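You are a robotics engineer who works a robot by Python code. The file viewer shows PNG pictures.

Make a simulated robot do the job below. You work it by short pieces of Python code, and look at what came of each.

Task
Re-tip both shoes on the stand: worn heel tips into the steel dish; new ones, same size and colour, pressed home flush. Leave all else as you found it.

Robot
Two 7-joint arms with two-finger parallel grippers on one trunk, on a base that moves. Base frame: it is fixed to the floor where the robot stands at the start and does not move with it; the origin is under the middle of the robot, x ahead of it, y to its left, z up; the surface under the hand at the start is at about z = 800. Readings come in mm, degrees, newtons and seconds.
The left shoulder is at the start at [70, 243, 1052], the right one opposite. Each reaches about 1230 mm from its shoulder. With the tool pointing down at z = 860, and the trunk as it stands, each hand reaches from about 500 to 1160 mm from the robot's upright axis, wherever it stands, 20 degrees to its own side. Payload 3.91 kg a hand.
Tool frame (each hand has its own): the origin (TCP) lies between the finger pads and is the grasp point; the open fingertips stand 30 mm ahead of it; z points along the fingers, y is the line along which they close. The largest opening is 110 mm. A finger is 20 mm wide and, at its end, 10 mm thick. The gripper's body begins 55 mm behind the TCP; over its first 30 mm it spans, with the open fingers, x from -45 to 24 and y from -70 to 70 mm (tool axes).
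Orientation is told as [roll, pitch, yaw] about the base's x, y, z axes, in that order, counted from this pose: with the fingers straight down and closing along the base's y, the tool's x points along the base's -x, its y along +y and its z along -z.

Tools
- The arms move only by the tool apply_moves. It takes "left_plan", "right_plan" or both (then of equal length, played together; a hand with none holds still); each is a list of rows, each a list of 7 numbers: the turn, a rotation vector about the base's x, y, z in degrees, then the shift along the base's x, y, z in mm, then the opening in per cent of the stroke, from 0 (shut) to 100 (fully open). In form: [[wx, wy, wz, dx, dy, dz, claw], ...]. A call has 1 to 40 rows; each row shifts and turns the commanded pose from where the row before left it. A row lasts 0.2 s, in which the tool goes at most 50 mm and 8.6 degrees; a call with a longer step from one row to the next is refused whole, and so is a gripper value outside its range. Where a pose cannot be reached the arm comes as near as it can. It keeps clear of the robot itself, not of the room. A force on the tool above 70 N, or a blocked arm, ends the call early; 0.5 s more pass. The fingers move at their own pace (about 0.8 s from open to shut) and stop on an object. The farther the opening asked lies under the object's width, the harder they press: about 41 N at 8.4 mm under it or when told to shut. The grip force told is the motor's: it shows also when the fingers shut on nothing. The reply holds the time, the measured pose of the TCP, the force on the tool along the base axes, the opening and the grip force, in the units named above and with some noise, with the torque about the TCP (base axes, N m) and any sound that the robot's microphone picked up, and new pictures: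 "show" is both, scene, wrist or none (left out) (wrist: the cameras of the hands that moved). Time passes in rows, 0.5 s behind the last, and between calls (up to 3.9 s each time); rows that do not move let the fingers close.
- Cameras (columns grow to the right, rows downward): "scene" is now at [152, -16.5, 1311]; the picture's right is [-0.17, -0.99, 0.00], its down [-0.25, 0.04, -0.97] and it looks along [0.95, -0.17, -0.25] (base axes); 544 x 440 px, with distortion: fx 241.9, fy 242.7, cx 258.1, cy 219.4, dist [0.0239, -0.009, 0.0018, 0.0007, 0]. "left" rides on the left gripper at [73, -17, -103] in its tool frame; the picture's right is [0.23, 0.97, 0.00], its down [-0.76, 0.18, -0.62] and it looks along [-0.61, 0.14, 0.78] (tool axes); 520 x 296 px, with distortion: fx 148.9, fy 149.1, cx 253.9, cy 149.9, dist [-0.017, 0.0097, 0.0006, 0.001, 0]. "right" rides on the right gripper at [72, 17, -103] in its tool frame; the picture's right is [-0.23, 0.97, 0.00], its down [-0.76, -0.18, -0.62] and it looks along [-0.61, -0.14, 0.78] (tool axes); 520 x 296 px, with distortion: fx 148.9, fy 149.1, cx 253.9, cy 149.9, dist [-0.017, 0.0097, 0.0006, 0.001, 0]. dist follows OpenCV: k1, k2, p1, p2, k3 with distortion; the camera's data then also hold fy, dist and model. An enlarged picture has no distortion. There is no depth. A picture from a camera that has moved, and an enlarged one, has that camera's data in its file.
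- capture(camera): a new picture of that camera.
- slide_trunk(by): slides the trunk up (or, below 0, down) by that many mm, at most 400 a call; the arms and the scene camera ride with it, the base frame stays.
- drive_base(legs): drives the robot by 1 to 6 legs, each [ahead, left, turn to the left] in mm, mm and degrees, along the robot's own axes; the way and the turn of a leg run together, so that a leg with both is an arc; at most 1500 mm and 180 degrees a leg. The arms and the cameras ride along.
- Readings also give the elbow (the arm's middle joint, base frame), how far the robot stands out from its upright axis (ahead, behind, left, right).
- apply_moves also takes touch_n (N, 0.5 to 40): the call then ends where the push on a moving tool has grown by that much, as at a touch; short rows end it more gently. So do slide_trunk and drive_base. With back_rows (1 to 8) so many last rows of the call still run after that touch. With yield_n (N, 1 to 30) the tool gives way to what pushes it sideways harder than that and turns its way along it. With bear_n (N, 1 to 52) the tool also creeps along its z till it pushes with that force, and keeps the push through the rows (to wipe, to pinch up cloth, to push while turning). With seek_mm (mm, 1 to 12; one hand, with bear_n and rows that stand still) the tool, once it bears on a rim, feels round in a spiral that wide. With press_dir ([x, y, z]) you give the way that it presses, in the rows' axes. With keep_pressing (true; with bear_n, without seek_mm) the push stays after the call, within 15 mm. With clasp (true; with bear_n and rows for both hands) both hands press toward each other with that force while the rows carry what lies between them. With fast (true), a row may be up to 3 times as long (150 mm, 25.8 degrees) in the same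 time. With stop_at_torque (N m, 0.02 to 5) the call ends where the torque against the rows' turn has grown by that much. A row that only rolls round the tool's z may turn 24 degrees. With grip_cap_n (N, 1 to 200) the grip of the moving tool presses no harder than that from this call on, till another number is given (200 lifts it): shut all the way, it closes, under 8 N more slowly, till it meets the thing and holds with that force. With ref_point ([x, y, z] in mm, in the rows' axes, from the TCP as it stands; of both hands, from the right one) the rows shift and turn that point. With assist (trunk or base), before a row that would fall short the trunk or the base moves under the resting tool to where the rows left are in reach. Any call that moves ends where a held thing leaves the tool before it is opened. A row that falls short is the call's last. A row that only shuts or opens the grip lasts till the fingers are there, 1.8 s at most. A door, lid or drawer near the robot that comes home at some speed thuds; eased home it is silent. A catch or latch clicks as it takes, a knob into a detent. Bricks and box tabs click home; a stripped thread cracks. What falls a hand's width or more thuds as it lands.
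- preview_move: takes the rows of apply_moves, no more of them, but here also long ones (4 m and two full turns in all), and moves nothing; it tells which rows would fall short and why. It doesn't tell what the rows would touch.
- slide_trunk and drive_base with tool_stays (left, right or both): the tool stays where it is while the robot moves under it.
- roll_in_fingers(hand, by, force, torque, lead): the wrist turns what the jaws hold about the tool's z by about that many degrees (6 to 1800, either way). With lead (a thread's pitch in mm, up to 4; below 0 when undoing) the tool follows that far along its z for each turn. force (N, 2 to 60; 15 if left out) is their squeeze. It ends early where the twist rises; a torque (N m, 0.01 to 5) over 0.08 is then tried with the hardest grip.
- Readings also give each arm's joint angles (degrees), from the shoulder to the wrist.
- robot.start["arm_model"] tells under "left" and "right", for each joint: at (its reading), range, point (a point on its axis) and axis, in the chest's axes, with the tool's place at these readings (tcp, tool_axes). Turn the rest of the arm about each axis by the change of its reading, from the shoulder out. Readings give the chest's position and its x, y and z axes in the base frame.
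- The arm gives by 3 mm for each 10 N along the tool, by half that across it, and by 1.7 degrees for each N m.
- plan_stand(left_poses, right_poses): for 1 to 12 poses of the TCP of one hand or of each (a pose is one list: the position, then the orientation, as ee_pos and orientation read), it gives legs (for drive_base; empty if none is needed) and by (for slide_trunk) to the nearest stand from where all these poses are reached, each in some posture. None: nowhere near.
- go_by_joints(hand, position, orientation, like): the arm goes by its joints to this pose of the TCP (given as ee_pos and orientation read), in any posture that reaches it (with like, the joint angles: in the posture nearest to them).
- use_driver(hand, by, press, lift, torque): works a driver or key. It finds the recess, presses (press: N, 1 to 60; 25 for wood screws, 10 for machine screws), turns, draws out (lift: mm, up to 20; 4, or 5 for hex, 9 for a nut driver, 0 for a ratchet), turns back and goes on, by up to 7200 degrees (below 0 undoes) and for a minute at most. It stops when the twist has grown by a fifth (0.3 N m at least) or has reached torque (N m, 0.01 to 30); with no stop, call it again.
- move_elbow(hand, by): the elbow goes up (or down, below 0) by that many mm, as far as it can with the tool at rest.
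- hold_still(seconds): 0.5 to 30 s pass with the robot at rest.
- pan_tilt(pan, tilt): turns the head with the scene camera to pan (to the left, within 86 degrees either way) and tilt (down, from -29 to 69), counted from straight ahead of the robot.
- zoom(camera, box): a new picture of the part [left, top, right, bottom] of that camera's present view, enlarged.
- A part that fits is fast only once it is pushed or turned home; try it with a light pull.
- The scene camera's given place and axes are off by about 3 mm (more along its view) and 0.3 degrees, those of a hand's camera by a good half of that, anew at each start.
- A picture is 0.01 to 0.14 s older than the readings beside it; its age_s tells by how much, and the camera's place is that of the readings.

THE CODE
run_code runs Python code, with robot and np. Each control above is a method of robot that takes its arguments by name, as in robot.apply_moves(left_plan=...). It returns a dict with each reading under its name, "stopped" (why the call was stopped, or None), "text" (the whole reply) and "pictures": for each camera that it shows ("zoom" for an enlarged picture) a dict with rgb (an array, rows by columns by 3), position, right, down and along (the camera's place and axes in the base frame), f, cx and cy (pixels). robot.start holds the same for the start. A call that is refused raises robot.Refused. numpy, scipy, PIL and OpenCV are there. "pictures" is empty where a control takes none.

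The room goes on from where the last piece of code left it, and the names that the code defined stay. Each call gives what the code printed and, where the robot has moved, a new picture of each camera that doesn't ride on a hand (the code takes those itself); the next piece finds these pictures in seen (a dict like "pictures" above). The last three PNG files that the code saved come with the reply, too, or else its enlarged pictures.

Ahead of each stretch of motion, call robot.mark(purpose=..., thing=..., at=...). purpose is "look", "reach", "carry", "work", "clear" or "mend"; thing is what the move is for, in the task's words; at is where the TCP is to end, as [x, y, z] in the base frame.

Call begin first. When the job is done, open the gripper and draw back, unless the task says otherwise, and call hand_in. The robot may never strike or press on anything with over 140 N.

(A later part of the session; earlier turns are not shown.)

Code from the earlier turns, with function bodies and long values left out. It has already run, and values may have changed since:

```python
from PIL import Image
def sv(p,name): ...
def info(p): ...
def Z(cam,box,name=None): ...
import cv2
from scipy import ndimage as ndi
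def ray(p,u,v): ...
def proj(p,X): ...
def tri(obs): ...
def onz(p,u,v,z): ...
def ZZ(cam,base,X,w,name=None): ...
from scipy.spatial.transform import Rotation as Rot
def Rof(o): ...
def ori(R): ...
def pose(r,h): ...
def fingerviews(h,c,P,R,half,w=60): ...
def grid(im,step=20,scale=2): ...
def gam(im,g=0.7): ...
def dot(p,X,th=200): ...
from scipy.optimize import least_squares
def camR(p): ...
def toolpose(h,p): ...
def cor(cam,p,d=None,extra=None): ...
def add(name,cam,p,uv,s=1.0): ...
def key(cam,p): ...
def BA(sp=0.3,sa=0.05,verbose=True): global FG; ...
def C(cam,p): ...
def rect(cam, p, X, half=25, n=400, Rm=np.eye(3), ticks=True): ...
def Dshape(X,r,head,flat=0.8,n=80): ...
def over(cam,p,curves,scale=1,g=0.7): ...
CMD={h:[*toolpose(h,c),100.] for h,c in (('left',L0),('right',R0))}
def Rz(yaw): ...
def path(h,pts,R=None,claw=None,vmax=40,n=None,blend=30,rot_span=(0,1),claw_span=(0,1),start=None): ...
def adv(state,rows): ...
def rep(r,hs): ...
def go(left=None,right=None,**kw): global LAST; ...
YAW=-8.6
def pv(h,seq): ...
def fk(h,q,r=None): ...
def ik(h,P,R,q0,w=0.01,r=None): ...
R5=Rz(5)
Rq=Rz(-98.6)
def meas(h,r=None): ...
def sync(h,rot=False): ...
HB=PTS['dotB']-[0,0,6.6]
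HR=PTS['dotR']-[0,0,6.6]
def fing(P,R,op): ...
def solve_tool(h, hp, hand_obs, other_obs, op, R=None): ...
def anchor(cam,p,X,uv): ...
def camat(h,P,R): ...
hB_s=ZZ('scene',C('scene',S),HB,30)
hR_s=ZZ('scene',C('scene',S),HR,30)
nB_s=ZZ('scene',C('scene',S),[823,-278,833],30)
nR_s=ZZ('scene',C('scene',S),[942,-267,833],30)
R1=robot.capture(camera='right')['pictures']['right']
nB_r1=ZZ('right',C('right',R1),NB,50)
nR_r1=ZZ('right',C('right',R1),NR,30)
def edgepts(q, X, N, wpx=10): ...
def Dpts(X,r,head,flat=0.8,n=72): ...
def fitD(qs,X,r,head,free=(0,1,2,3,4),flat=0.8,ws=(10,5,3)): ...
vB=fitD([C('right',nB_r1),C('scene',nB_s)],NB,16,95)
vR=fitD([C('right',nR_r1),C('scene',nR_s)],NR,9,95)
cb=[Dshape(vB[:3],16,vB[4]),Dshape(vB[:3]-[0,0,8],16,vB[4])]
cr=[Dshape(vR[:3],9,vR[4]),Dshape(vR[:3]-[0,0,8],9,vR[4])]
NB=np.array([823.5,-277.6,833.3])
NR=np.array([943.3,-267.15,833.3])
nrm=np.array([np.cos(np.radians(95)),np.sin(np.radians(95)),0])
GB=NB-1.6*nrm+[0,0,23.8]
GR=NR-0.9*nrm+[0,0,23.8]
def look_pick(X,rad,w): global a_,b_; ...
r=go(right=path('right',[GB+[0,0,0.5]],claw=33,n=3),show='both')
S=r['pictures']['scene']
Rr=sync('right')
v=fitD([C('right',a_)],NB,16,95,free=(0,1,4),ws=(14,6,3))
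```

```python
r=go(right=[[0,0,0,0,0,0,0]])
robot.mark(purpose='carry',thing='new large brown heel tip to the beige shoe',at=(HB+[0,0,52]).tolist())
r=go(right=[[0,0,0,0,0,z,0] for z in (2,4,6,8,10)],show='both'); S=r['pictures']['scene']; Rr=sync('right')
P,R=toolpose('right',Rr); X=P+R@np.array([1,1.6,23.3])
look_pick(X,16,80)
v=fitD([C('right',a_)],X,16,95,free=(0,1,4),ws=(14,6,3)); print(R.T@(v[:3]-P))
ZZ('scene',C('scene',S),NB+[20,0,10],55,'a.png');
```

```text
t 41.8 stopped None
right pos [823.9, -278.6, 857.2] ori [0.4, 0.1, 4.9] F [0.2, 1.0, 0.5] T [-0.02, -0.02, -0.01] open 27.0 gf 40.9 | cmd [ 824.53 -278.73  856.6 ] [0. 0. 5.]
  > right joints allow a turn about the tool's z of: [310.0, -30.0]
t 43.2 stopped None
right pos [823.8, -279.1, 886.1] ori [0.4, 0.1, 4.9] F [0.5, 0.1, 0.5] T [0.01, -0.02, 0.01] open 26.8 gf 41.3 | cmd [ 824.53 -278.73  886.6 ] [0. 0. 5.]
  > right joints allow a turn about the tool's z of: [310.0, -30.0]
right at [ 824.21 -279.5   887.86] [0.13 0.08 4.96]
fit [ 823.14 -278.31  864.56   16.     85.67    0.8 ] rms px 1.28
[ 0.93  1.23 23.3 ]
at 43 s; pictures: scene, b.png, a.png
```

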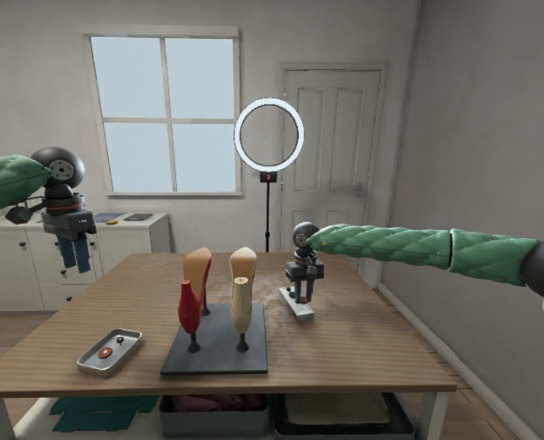

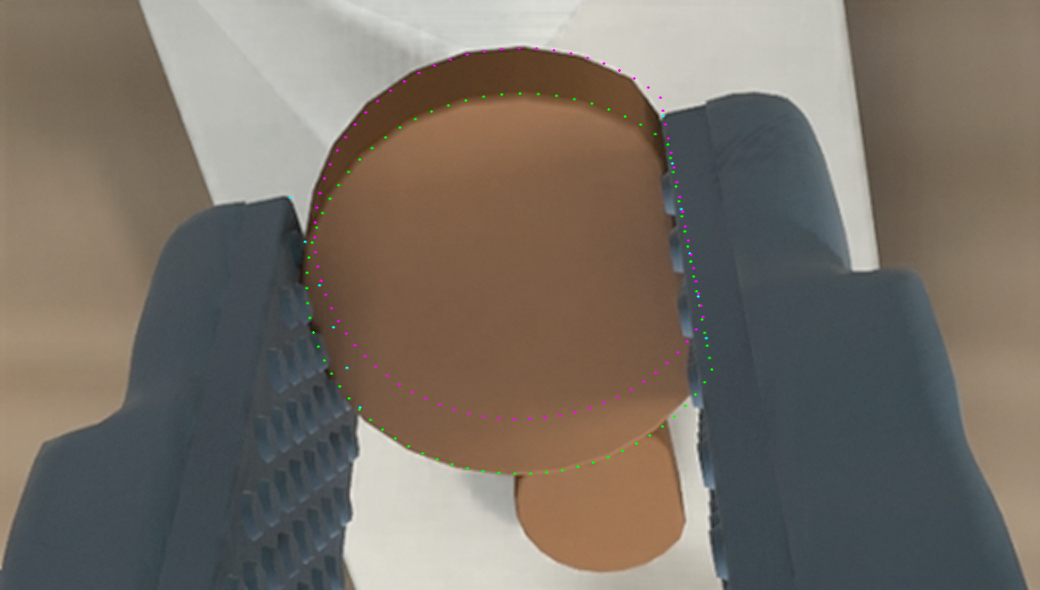

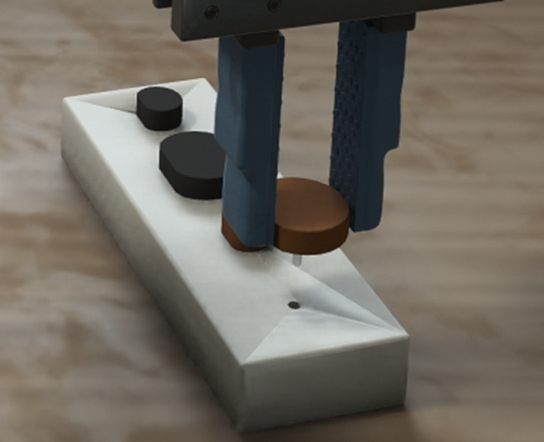

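```python
offB=np.array([0.95,1.35,31.3])
TB=HB-Rq@offB
rows=path('right',[[800,-262,1115],TB+[0,0,62],TB+[0,0,24]],Rq,blend=70,vmax=45,rot_span=(0.0,0.93))
print(len(rows))
r=go(right=rows,show='both')
def look_ins(H,rad,off,ws=(30,50,80)):
    global sI,lI,rI,S,Rr,Lp
    S=robot.capture(camera='scene')['pictures']['scene']; Lp=robot.capture(camera='left')['pictures']['left']; Rr=robot.capture(camera='right')['pictures']['right']
    P,R=toolpose('right',Rr); print('tool',P,ori(R))
    sI=ZZ('scene',C('scene',S),H+[0,0,10],ws[0]); lI=ZZ('left',C('left',Lp),H+[0,0,10],ws[1]); rI=ZZ('right',C('right',Rr),H+[0,0,10],ws[2])
    cs=[Dshape(H,rad,YAW),np.array([H+[0,0,k] for k in (0,5,10,15,20)])]
    Image.fromarray(over('scene',sI,cs,2)).save('a.png'); Image.fromarray(over('left',lI,cs,2)).save('b.png'); Image.fromarray(over('right',rI,cs,2)).save('c.png')
look_ins(HB,16,offB,(30,60,100))
```

```text
19
t 47.3 stopped None
right pos [680.3, -63.7, 1079.5] ori [0.0, 0.1, -98.6] F [0.1, -0.3, -0.4] T [0.0, -0.01, -0.01] open 26.8 gf 41.3 | cmd [ 680.04  -64.8  1079.88] [  0.    0.  -98.6]
  > right joints allow a turn about the tool's z of: [210.0, -160.0]
tool [ 680.33  -63.28 1079.65] [ -0.17  -0.16 -98.72]
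at 47 s; pictures: scene, a.png, b.png, c.png
```

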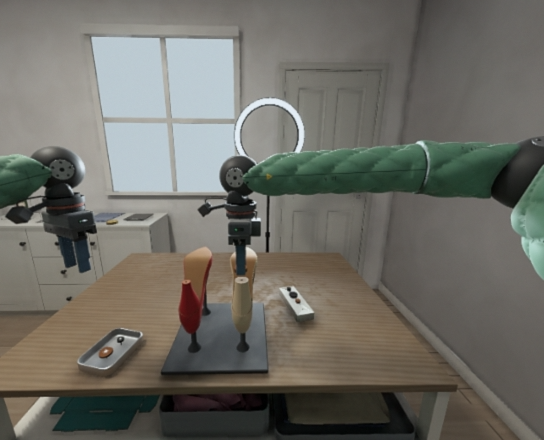

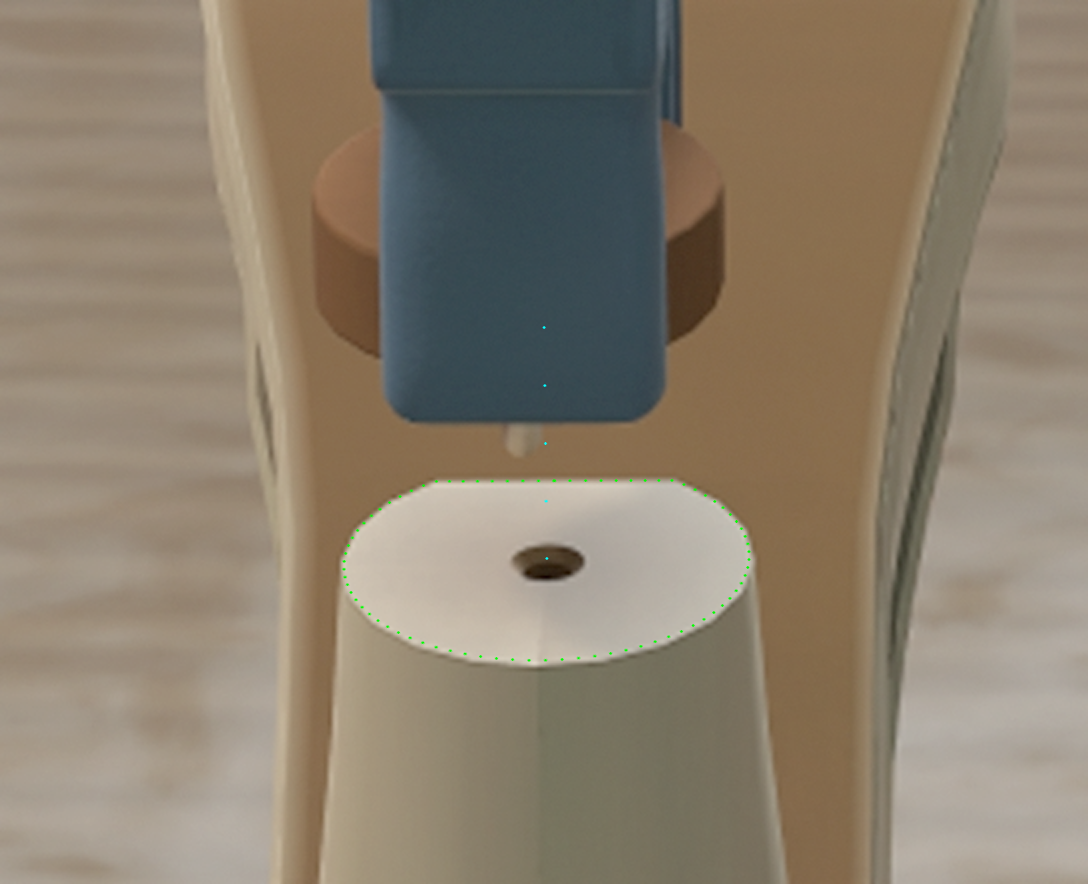

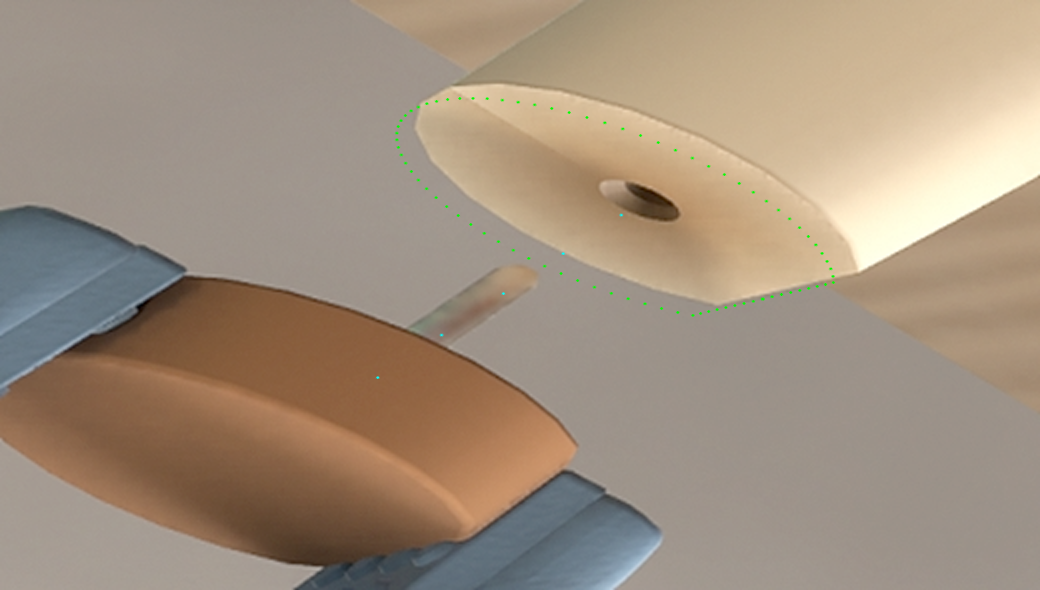

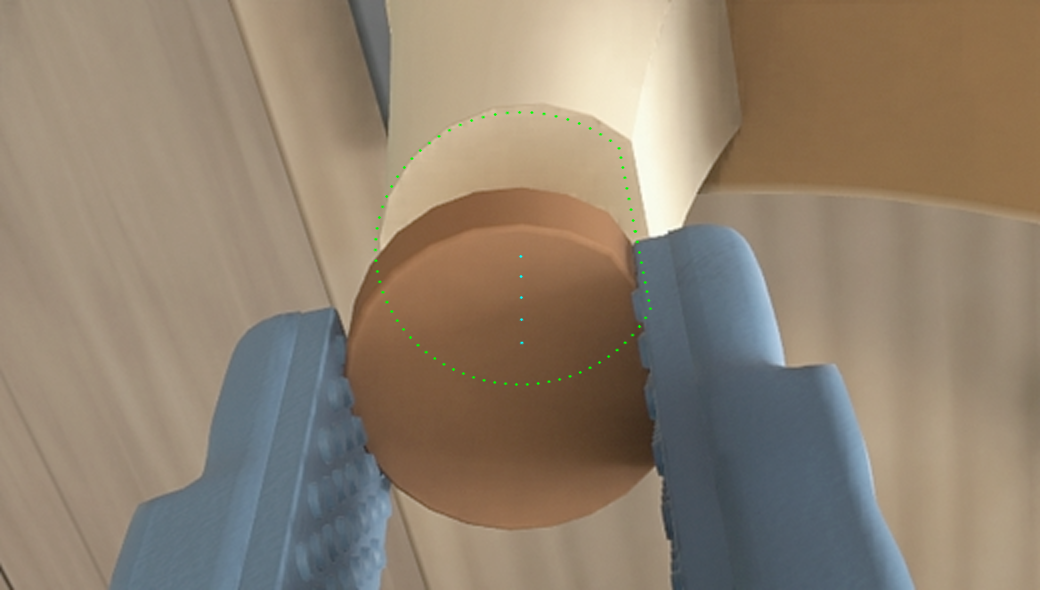

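```python
def pinoff(H,hs,ps,hl,pl):
    h=lambda a:(np.array(a)+.5)/2-.5
    qs=anchor('scene',sI,H,h(hs)); ql=anchor('left',lI,H,h(hl))
    X,e=tri([(qs,*h(ps)),(ql,*h(pl))]); print('pin-hole',X-H,e); return X-H
d=pinoff(HB,(548.5,563),(520,451),(640,201),(528,271))
print(fitD([C('scene',hB_s)],HB,16,YAW,free=(0,1,3,4)),fitD([C('scene',hR_s)],HR,9,YAW,free=(0,1,3,4)))
r=go(right=path('right',[CMD['right'][0]-d+[0,0,3]],n=3))
look_ins(HB,16,offB,(30,60,100))
```

```text
anchor shift [0.2  0.14 0.35]
anchor shift [ 0.09 -0.63  1.47]
pin-hole [-0.47  2.19 10.16] [0.0, 0.0]
fit [ 681.27  -64.06 1024.58   16.31   -8.1     0.8 ] rms px 0.63
fit [ 693.8    65.53 1024.65    9.55   -8.56    0.8 ] rms px 0.63
[ 681.27  -64.06 1024.58   16.31   -8.1     0.8 ] [ 693.8    65.53 1024.65    9.55   -8.56    0.8 ]
t 48.2 stopped None
right pos [680.8, -65.1, 1072.7] ori [0.0, 0.1, -98.6] F [-0.4, -0.2, 0.0] T [-0.03, 0.0, -0.02] open 26.8 gf 40.8 | cmd [ 680.51  -66.99 1072.72] [  0.    0.  -98.6]
  > right joints allow a turn about the tool's z of: [210.0, -160.0]
tool [ 679.69  -65.39 1073.27] [ -0.19  -0.17 -98.72]
at 48 s; pictures: scene, a.png, b.png, c.png
```

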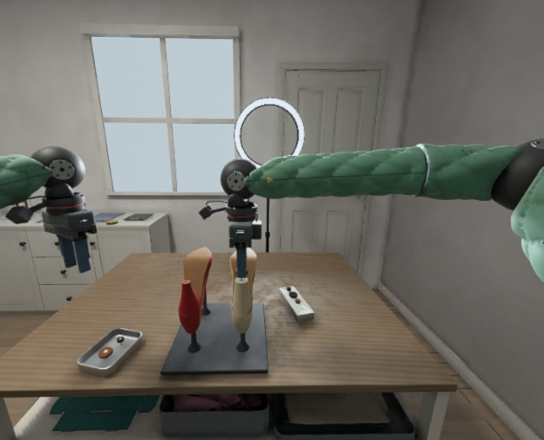

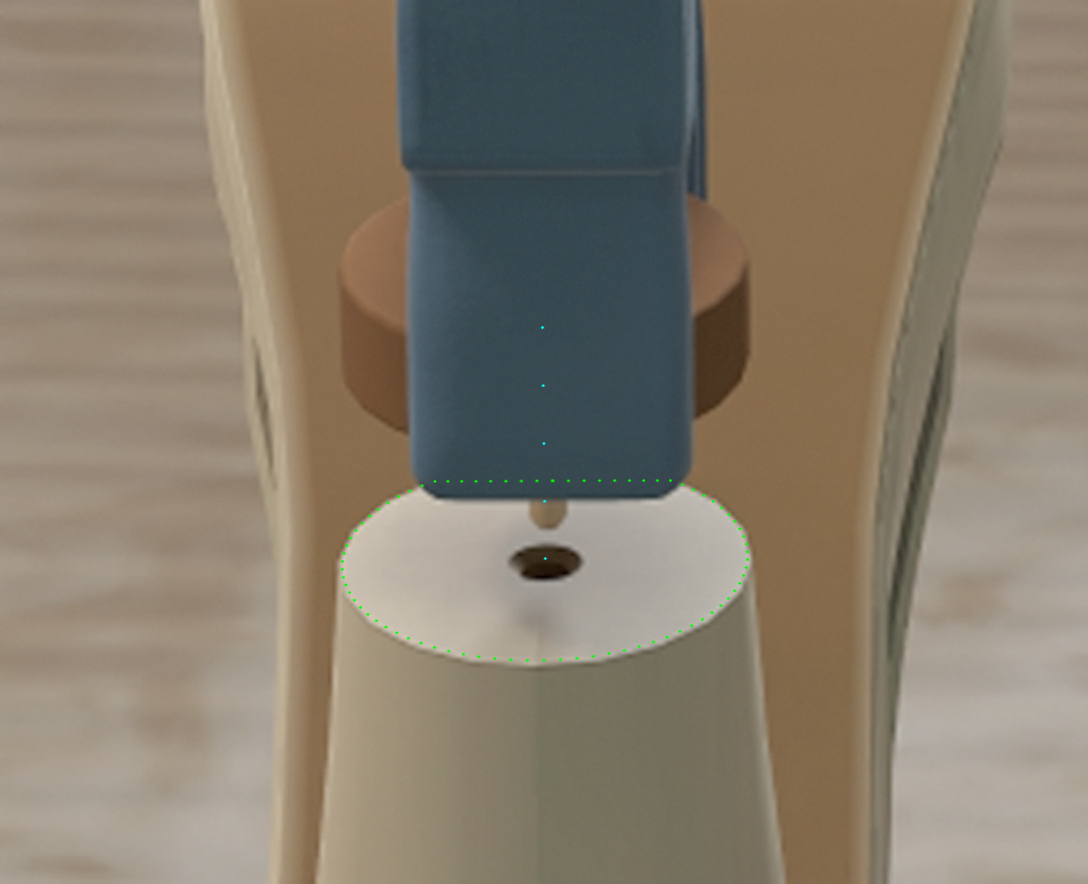

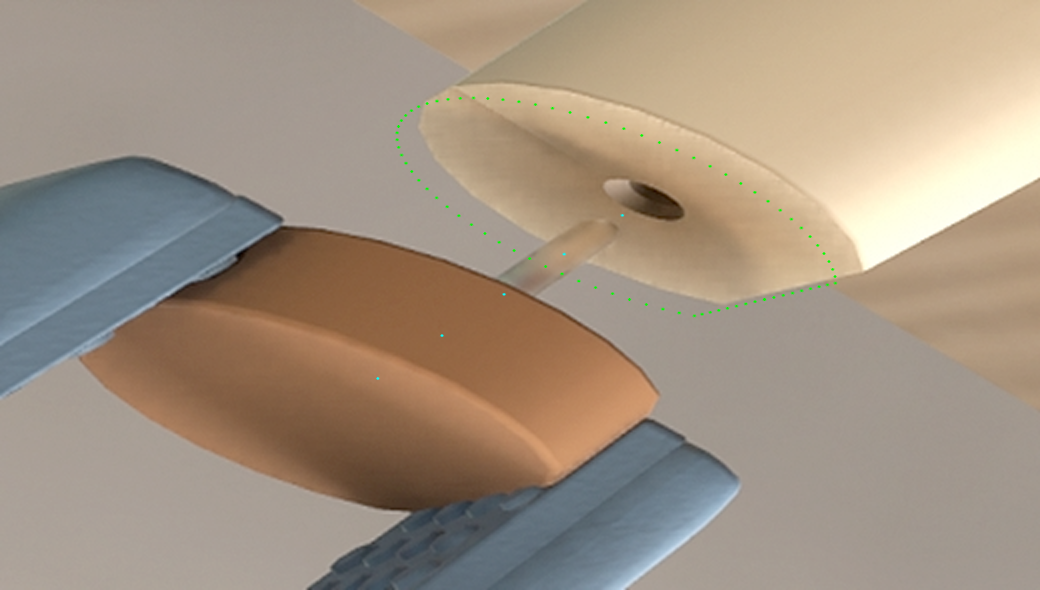

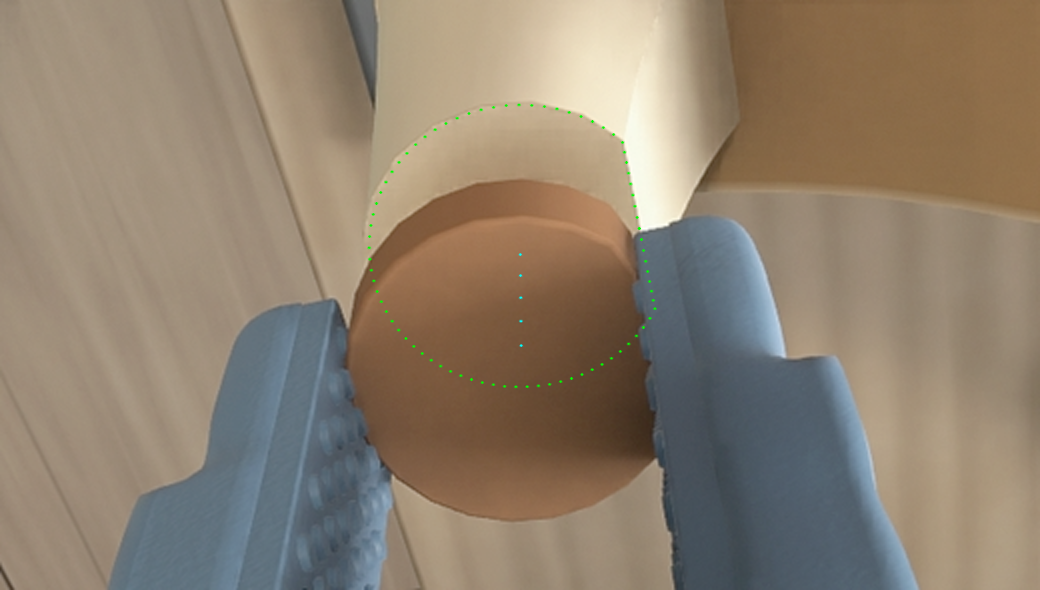

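```python
d=pinoff(HB,(546,563),(548,524),(644,199),(610,226))
robot.mark(purpose='work',thing='new large brown heel tip',at=(TB).tolist())
rows=[[0,0,0,-d[0],-d[1],-2,0]]+[[0,0,0,0,0,-2,0]]*9
r=go(right=rows,touch_n=12)
look_ins(HB,16,offB,(30,60,100))
```

```text
anchor shift [0.19 0.07 0.34]
anchor shift [ 0.11 -0.73  1.7 ]
pin-hole [ 0.31 -0.22  3.2 ] [0.01, 0.01]
t 50.9 stopped stopped in row 10 (right hand): the force on the tool changed by as much as was asked; the commanded pose now lies on the row's line, as far along as the tool got
right pos [680.2, -66.0, 1058.9] ori [0.1, 0.5, -98.6] F [0.4, 2.9, -1.1] T [0.16, -0.04, 0.04] open 27.3 gf 41.3 | cmd [ 680.2  -66.  1058.9] [  0.    0.  -98.6]
  > right joints allow a turn about the tool's z of: [210.0, -160.0]
  > stopped in row 10 (right hand): the force on the tool changed by as much as was asked; the commanded pose now lies on the row's line, as far along as the tool got
tool [ 679.12  -66.05 1057.88] [ -0.02   0.34 -98.66]
at 51 s; pictures: scene, a.png, b.png, c.png
```

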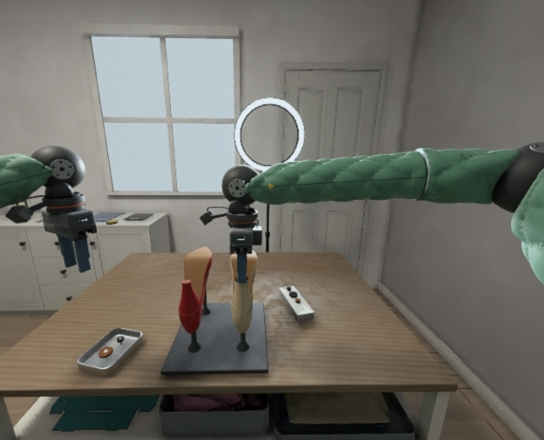

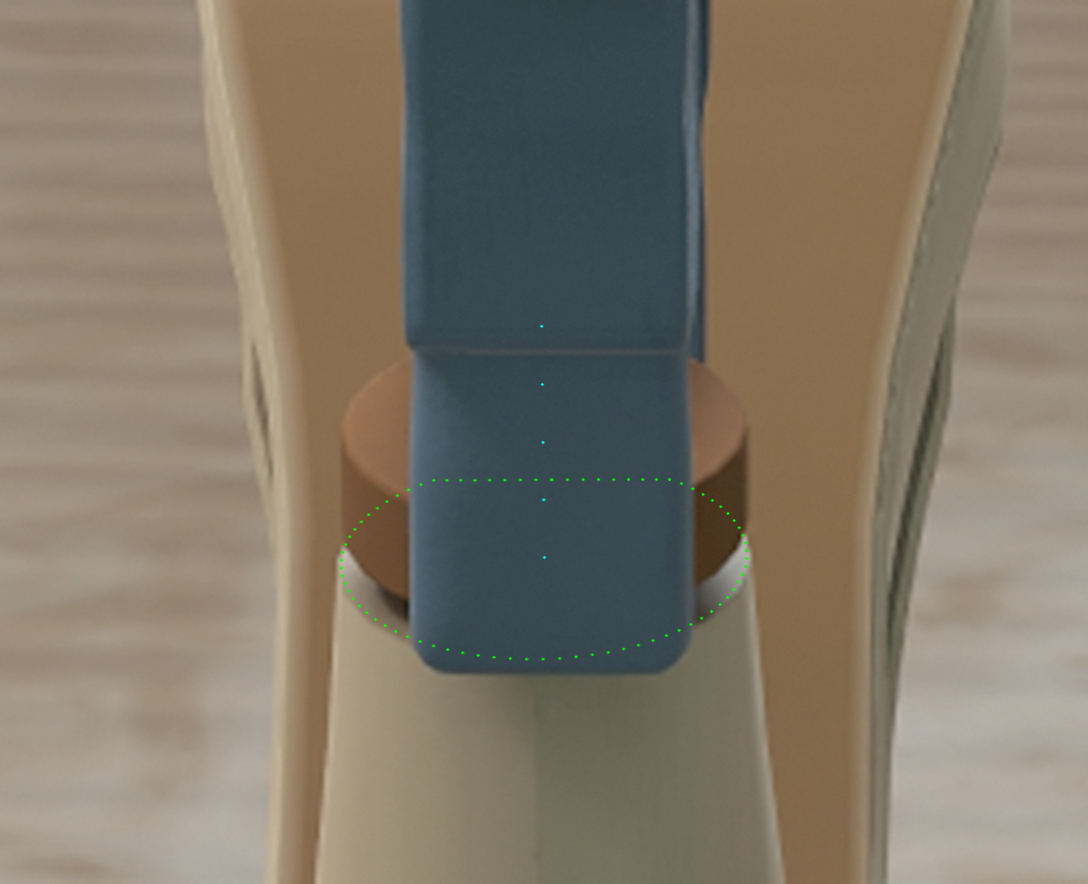

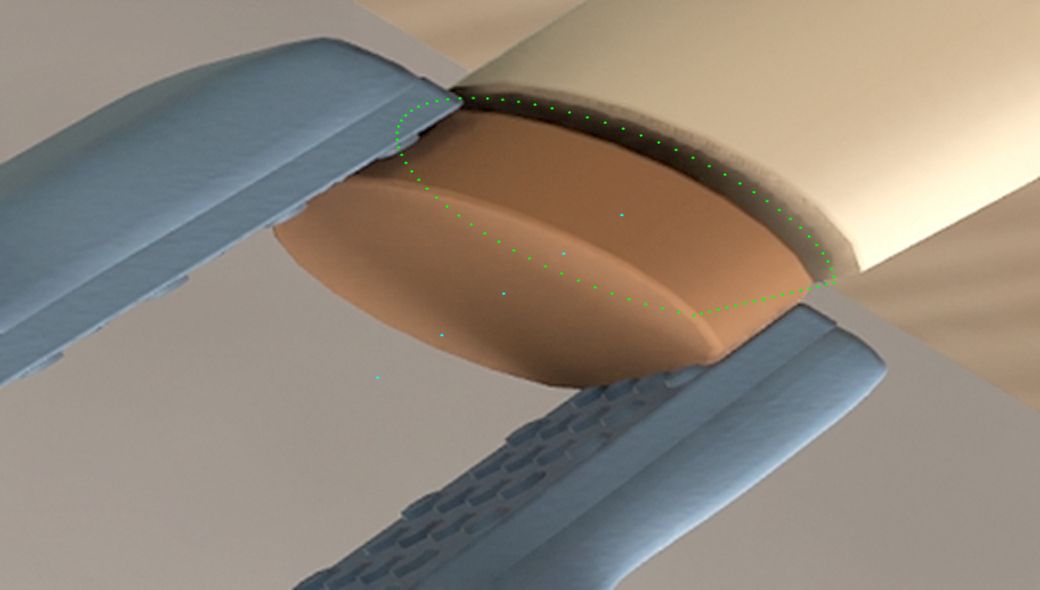

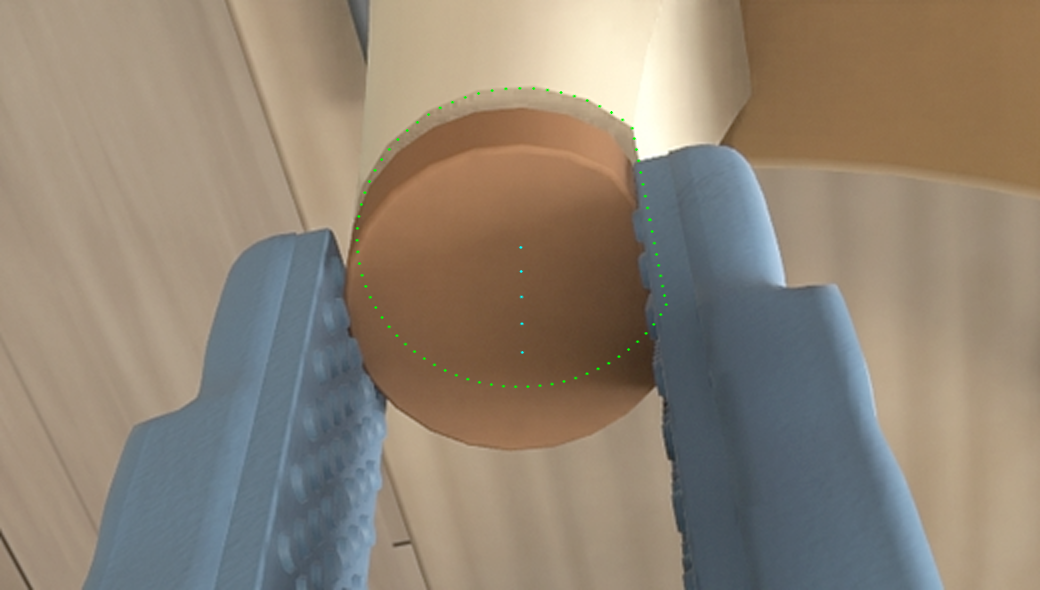

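```python
rows=[[0,0,0,0,0.3,-2,0]]+[[0,0,0,0,0,-2,0]]*7
r=go(right=rows,touch_n=38)
look_ins(HB,16,offB,(30,60,100))
```

```text
t 52.7 stopped None
right pos [678.9, -65.3, 1055.3] ori [0.4, 0.1, -98.6] F [1.1, 0.1, 29.6] T [0.01, 0.07, -0.03] open 27.2 gf 40.6 | cmd [ 680.2  -65.7 1042.9] [  0.    0.  -98.6]
  > right joints allow a turn about the tool's z of: [200.0, -160.0]
  > heard: snap
tool [ 680.56  -65.02 1056.07] [  0.21   0.22 -98.68]
at 53 s; pictures: scene, a.png, b.png, c.png
```

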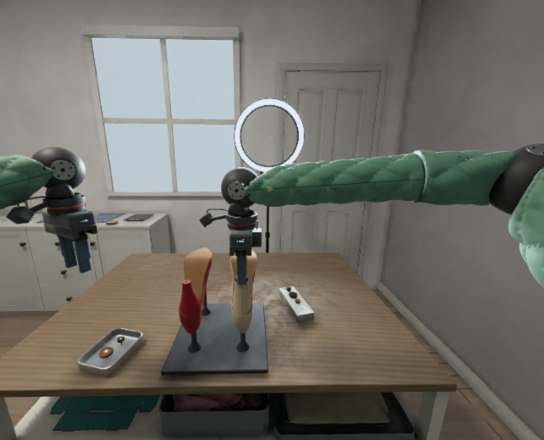

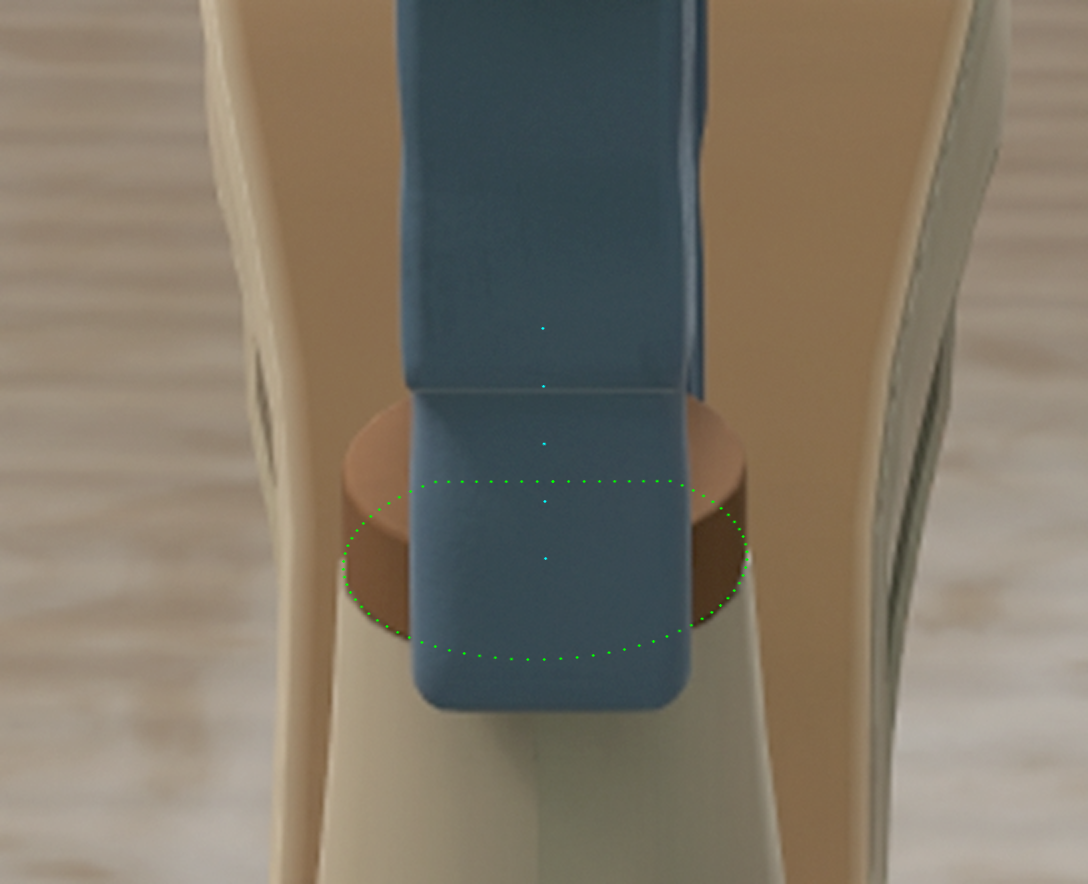

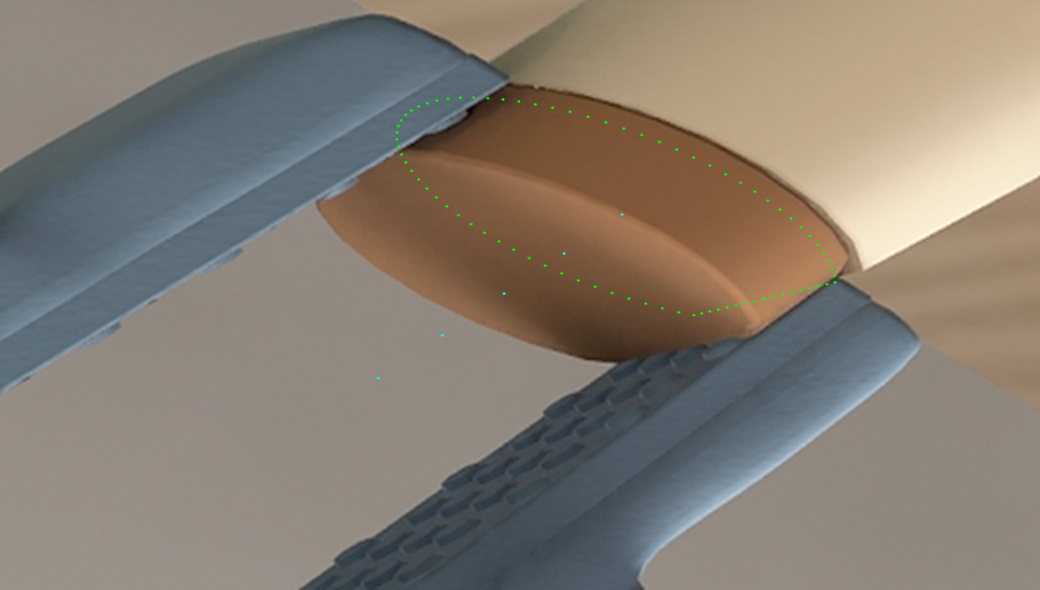

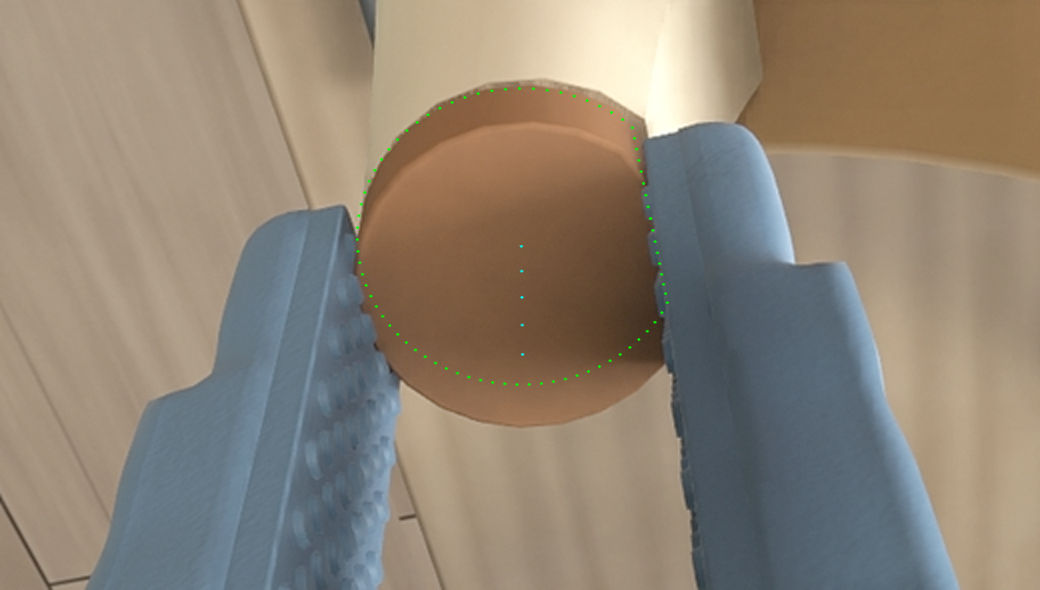

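```python
r=go(right=[[0,0,0,0,0,z,0] for z in (4,4,3,2,0,0)])
look_ins(HB,16,offB,(30,60,100))
```

```text
t 54.0 stopped None
right pos [679.2, -65.3, 1055.3] ori [0.1, 0.1, -98.7] F [0.0, 3.8, -1.7] T [0.12, -0.03, 0.0] open 26.9 gf 40.8 | cmd [ 680.2  -65.7 1055.9] [  0.    0.  -98.6]
  > right joints allow a turn about the tool's z of: [210.0, -160.0]
tool [ 680.99  -66.28 1055.66] [ -0.07   0.05 -98.62]
at 54 s; pictures: scene, a.png, b.png, c.png
```

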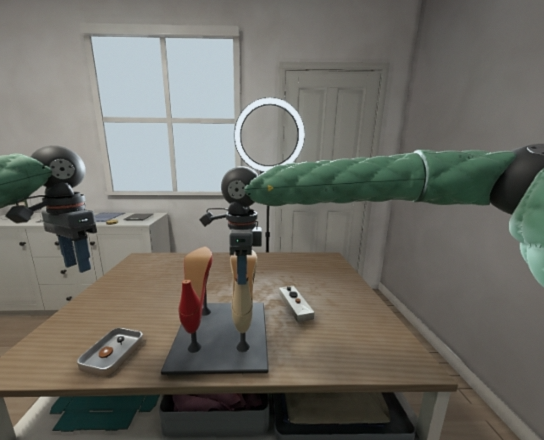

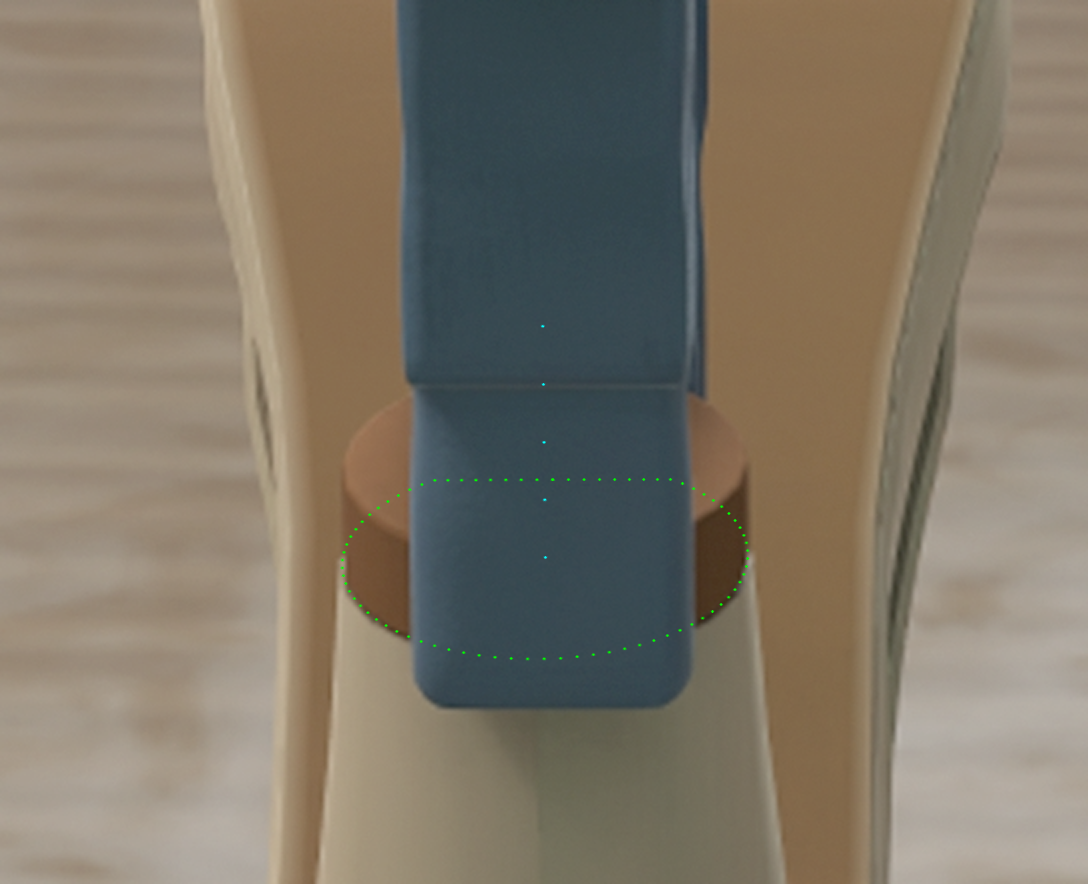

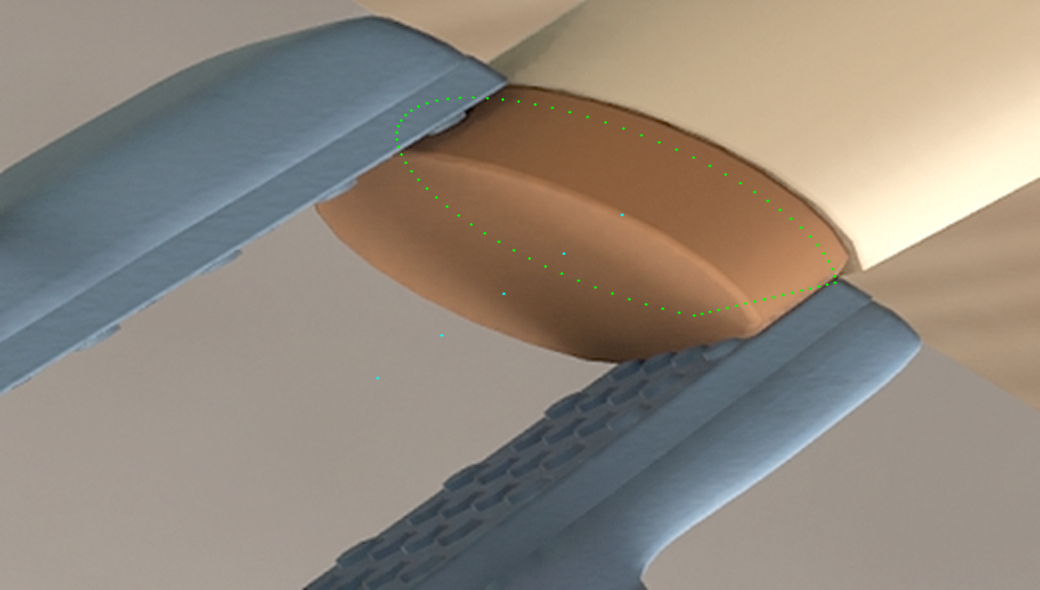

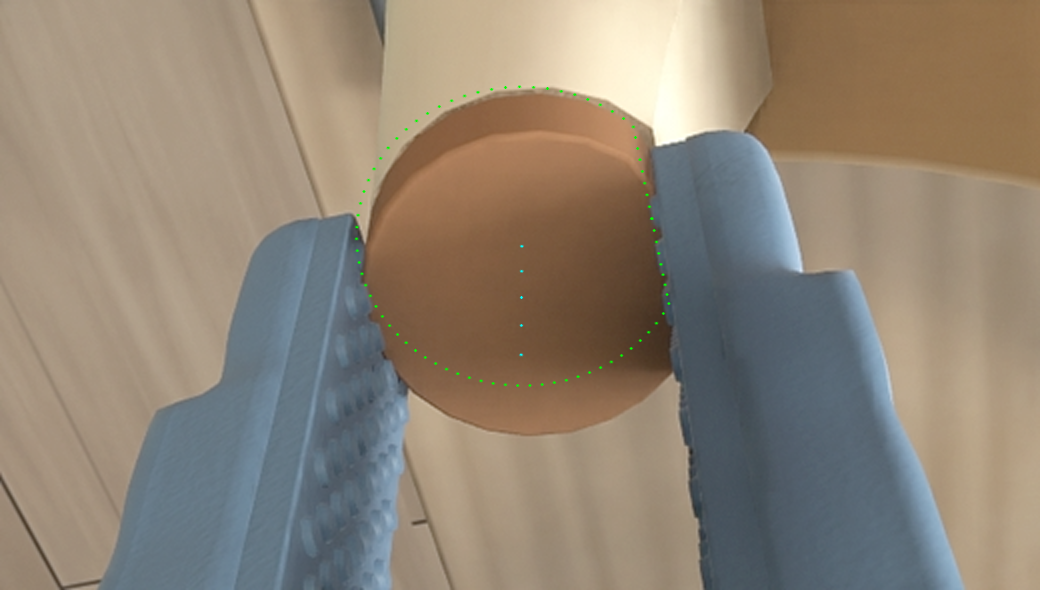

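```python
r=go(right=[[0,0,0,0,0.4,1.2,0],[0]*7,[0]*7])
if r['right_force'][2]<-2.5 and 'pop' not in r['text']:
    robot.mark(purpose='clear',thing='new brown heel tip on the beige shoe',at=(TB+[0,0,50]).tolist())
    r=go(right=[[0,0,0,0,0,0,38]])
    CMD['right'][0]=np.array(r['right_ee_pos'])
    robot.mark(purpose='reach',thing='new small black heel tip',at=GR.tolist())
    rows=path('right',[CMD['right'][0]+[0,0,60],[880,-255,1110],GR+[0,0,90],GR+[0,0,12]],R5,claw=27,blend=70,vmax=45,rot_span=(0.06,0.95),claw_span=(0.3,0.7))
    print(len(rows))
    r=go(right=rows,show='both'); S=r['pictures']['scene']; Rr=sync('right')
    look_pick(NR,9,60)
    v=fitD([C('right',a_)],NR,9,95,free=(0,1,4),ws=(14,6,3)); print(toolpose('right',Rr)[0]+NR-v[:3],GR)
    Lp=robot.capture(camera='left')['pictures']['left']
    Image.fromarray(np.hstack([ZZ('scene',C('scene',S),HB+[0,0,4],30)['rgb'][70:365],ZZ('left',C('left',Lp),HB+[0,0,4],55)['rgb']])).save('c.png')
```

```text
t 54.7 stopped None
right pos [678.9, -65.2, 1055.3] ori [0.2, 0.0, -98.7] F [2.8, 1.0, -3.3] T [0.07, -0.03, 0.0] open 27.3 gf 40.7 | cmd [ 680.2  -65.3 1057.1] [  0.    0.  -98.6]
  > right joints allow a turn about the tool's z of: [210.0, -160.0]
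t 56.3 stopped None
right pos [678.8, -65.7, 1055.7] ori [0.1, -0.1, -98.5] F [0.3, -0.8, 0.5] T [0.01, 0.02, 0.02] open 42.2 gf 0.1 | cmd [ 680.2  -65.3 1057.1] [  0.    0.  -98.6]
  > right joints allow a turn about the tool's z of: [210.0, -160.0]
20
t 60.8 stopped None
right pos [943.1, -268.7, 868.3] ori [-0.1, 0.0, 5.0] F [-0.3, 0.4, 0.2] T [0.01, 0.02, -0.01] open 31.2 gf 0.0 | cmd [ 943.38 -268.05  869.1 ] [0. 0. 5.]
  > right joints allow a turn about the tool's z of: [320.0, -20.0]
right at [ 944.37 -268.39  869.28] [-0.25  0.08  4.94]
fit [ 942.29 -266.78  833.3     9.     90.11    0.8 ] rms px 1.48
[ 945.38 -268.76  869.28] [ 943.38 -268.05  857.1 ]
at 61 s; pictures: scene, a.png, b.png, c.png
```

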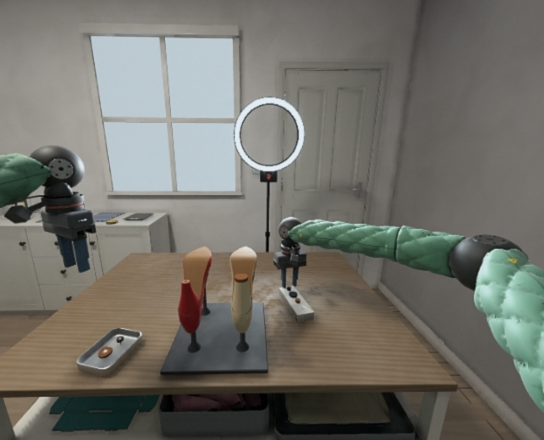

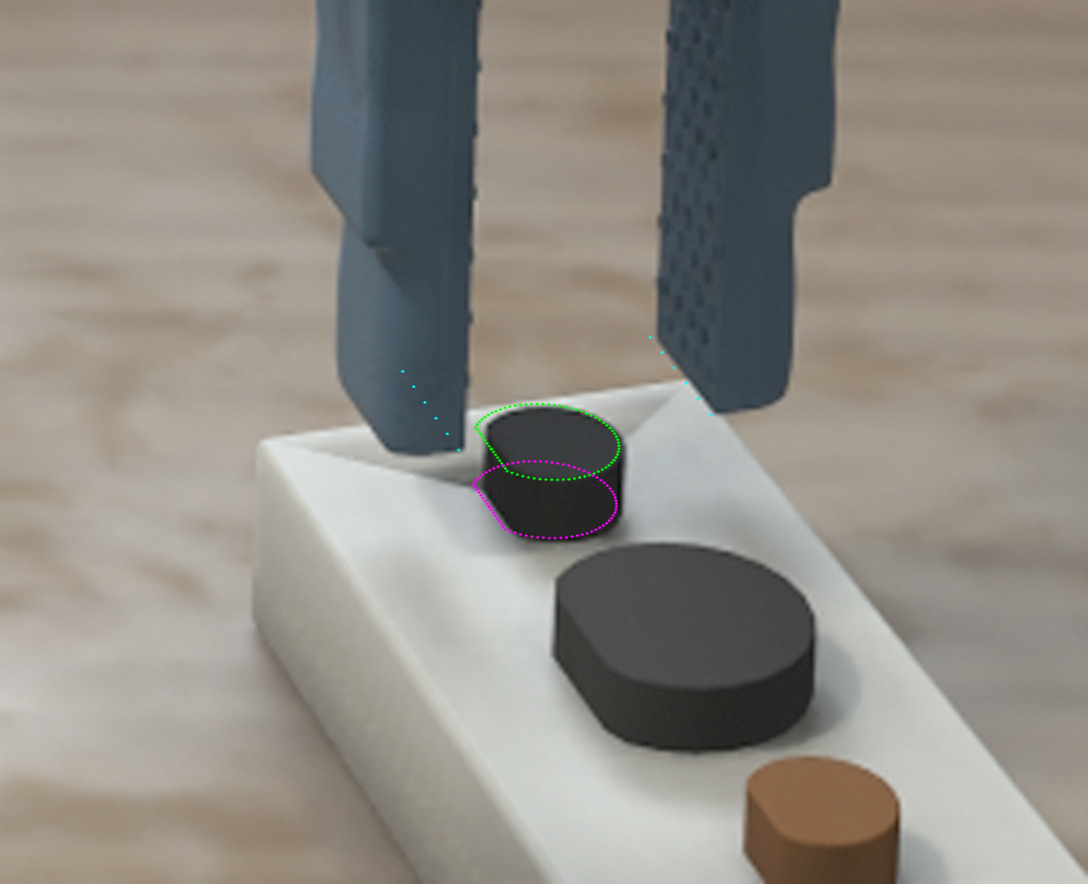

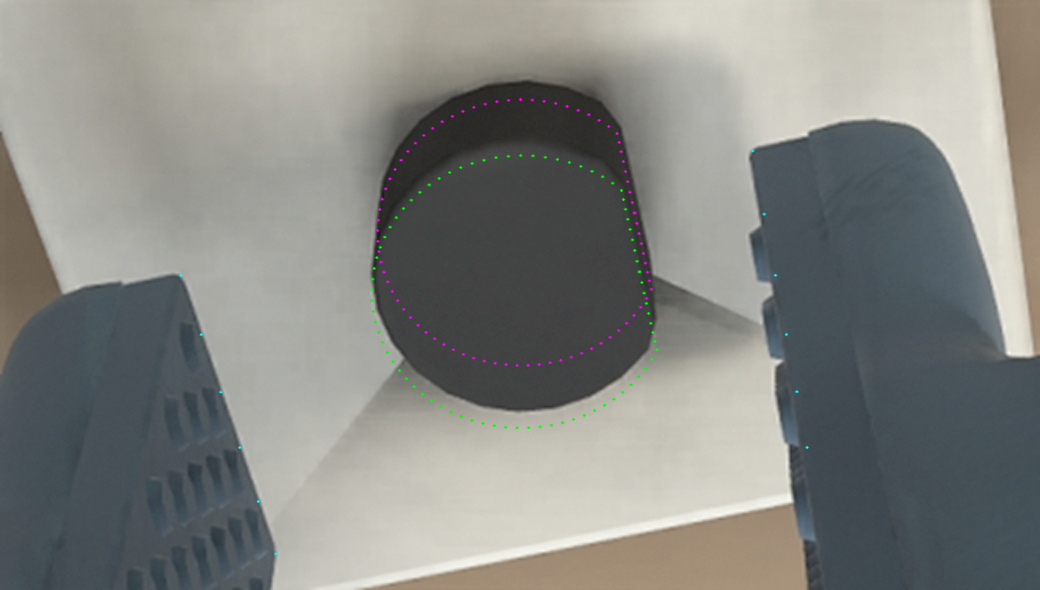

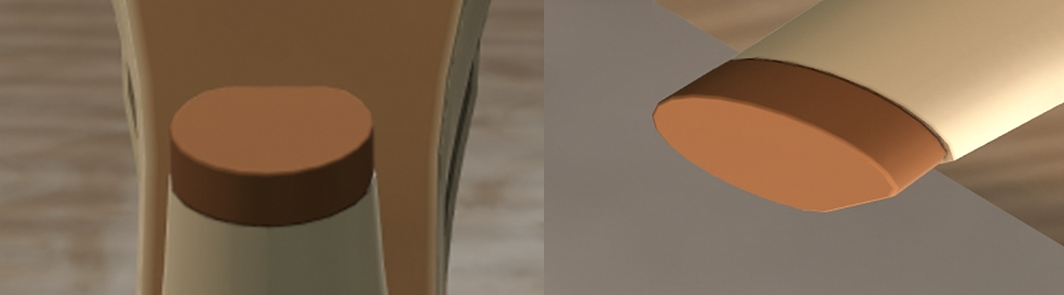

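```python
CMD['right'][0]=np.array([945.1,-268.7,869.3])
r=go(right=path('right',[GR+[0,0,0.5]],claw=22,n=3),show='both'); S=r['pictures']['scene']; Rr=sync('right')
look_pick(NR,9,60)
v=fitD([C('right',a_)],NR,9,95,free=(0,1),ws=(14,6,3)); print(toolpose('right',Rr)[0]+NR-v[:3],GR)
```

```text
t 61.6 stopped None
right pos [943.3, -267.2, 858.3] ori [0.2, 0.1, 4.9] F [0.6, -0.3, 0.3] T [0.0, -0.02, 0.0] open 24.2 gf 0.0 | cmd [ 943.38 -268.05  857.6 ] [0. 0. 5.]
  > right joints allow a turn about the tool's z of: [320.0, -20.0]
right at [ 943.08 -268.22  858.99] [0.1  0.14 4.83]
fit [ 941.77 -266.91  833.3     9.     95.      0.8 ] rms px 0.97
[ 944.61 -268.46  858.99] [ 943.38 -268.05  857.1 ]
at 62 s; pictures: scene, a.png, b.png
```

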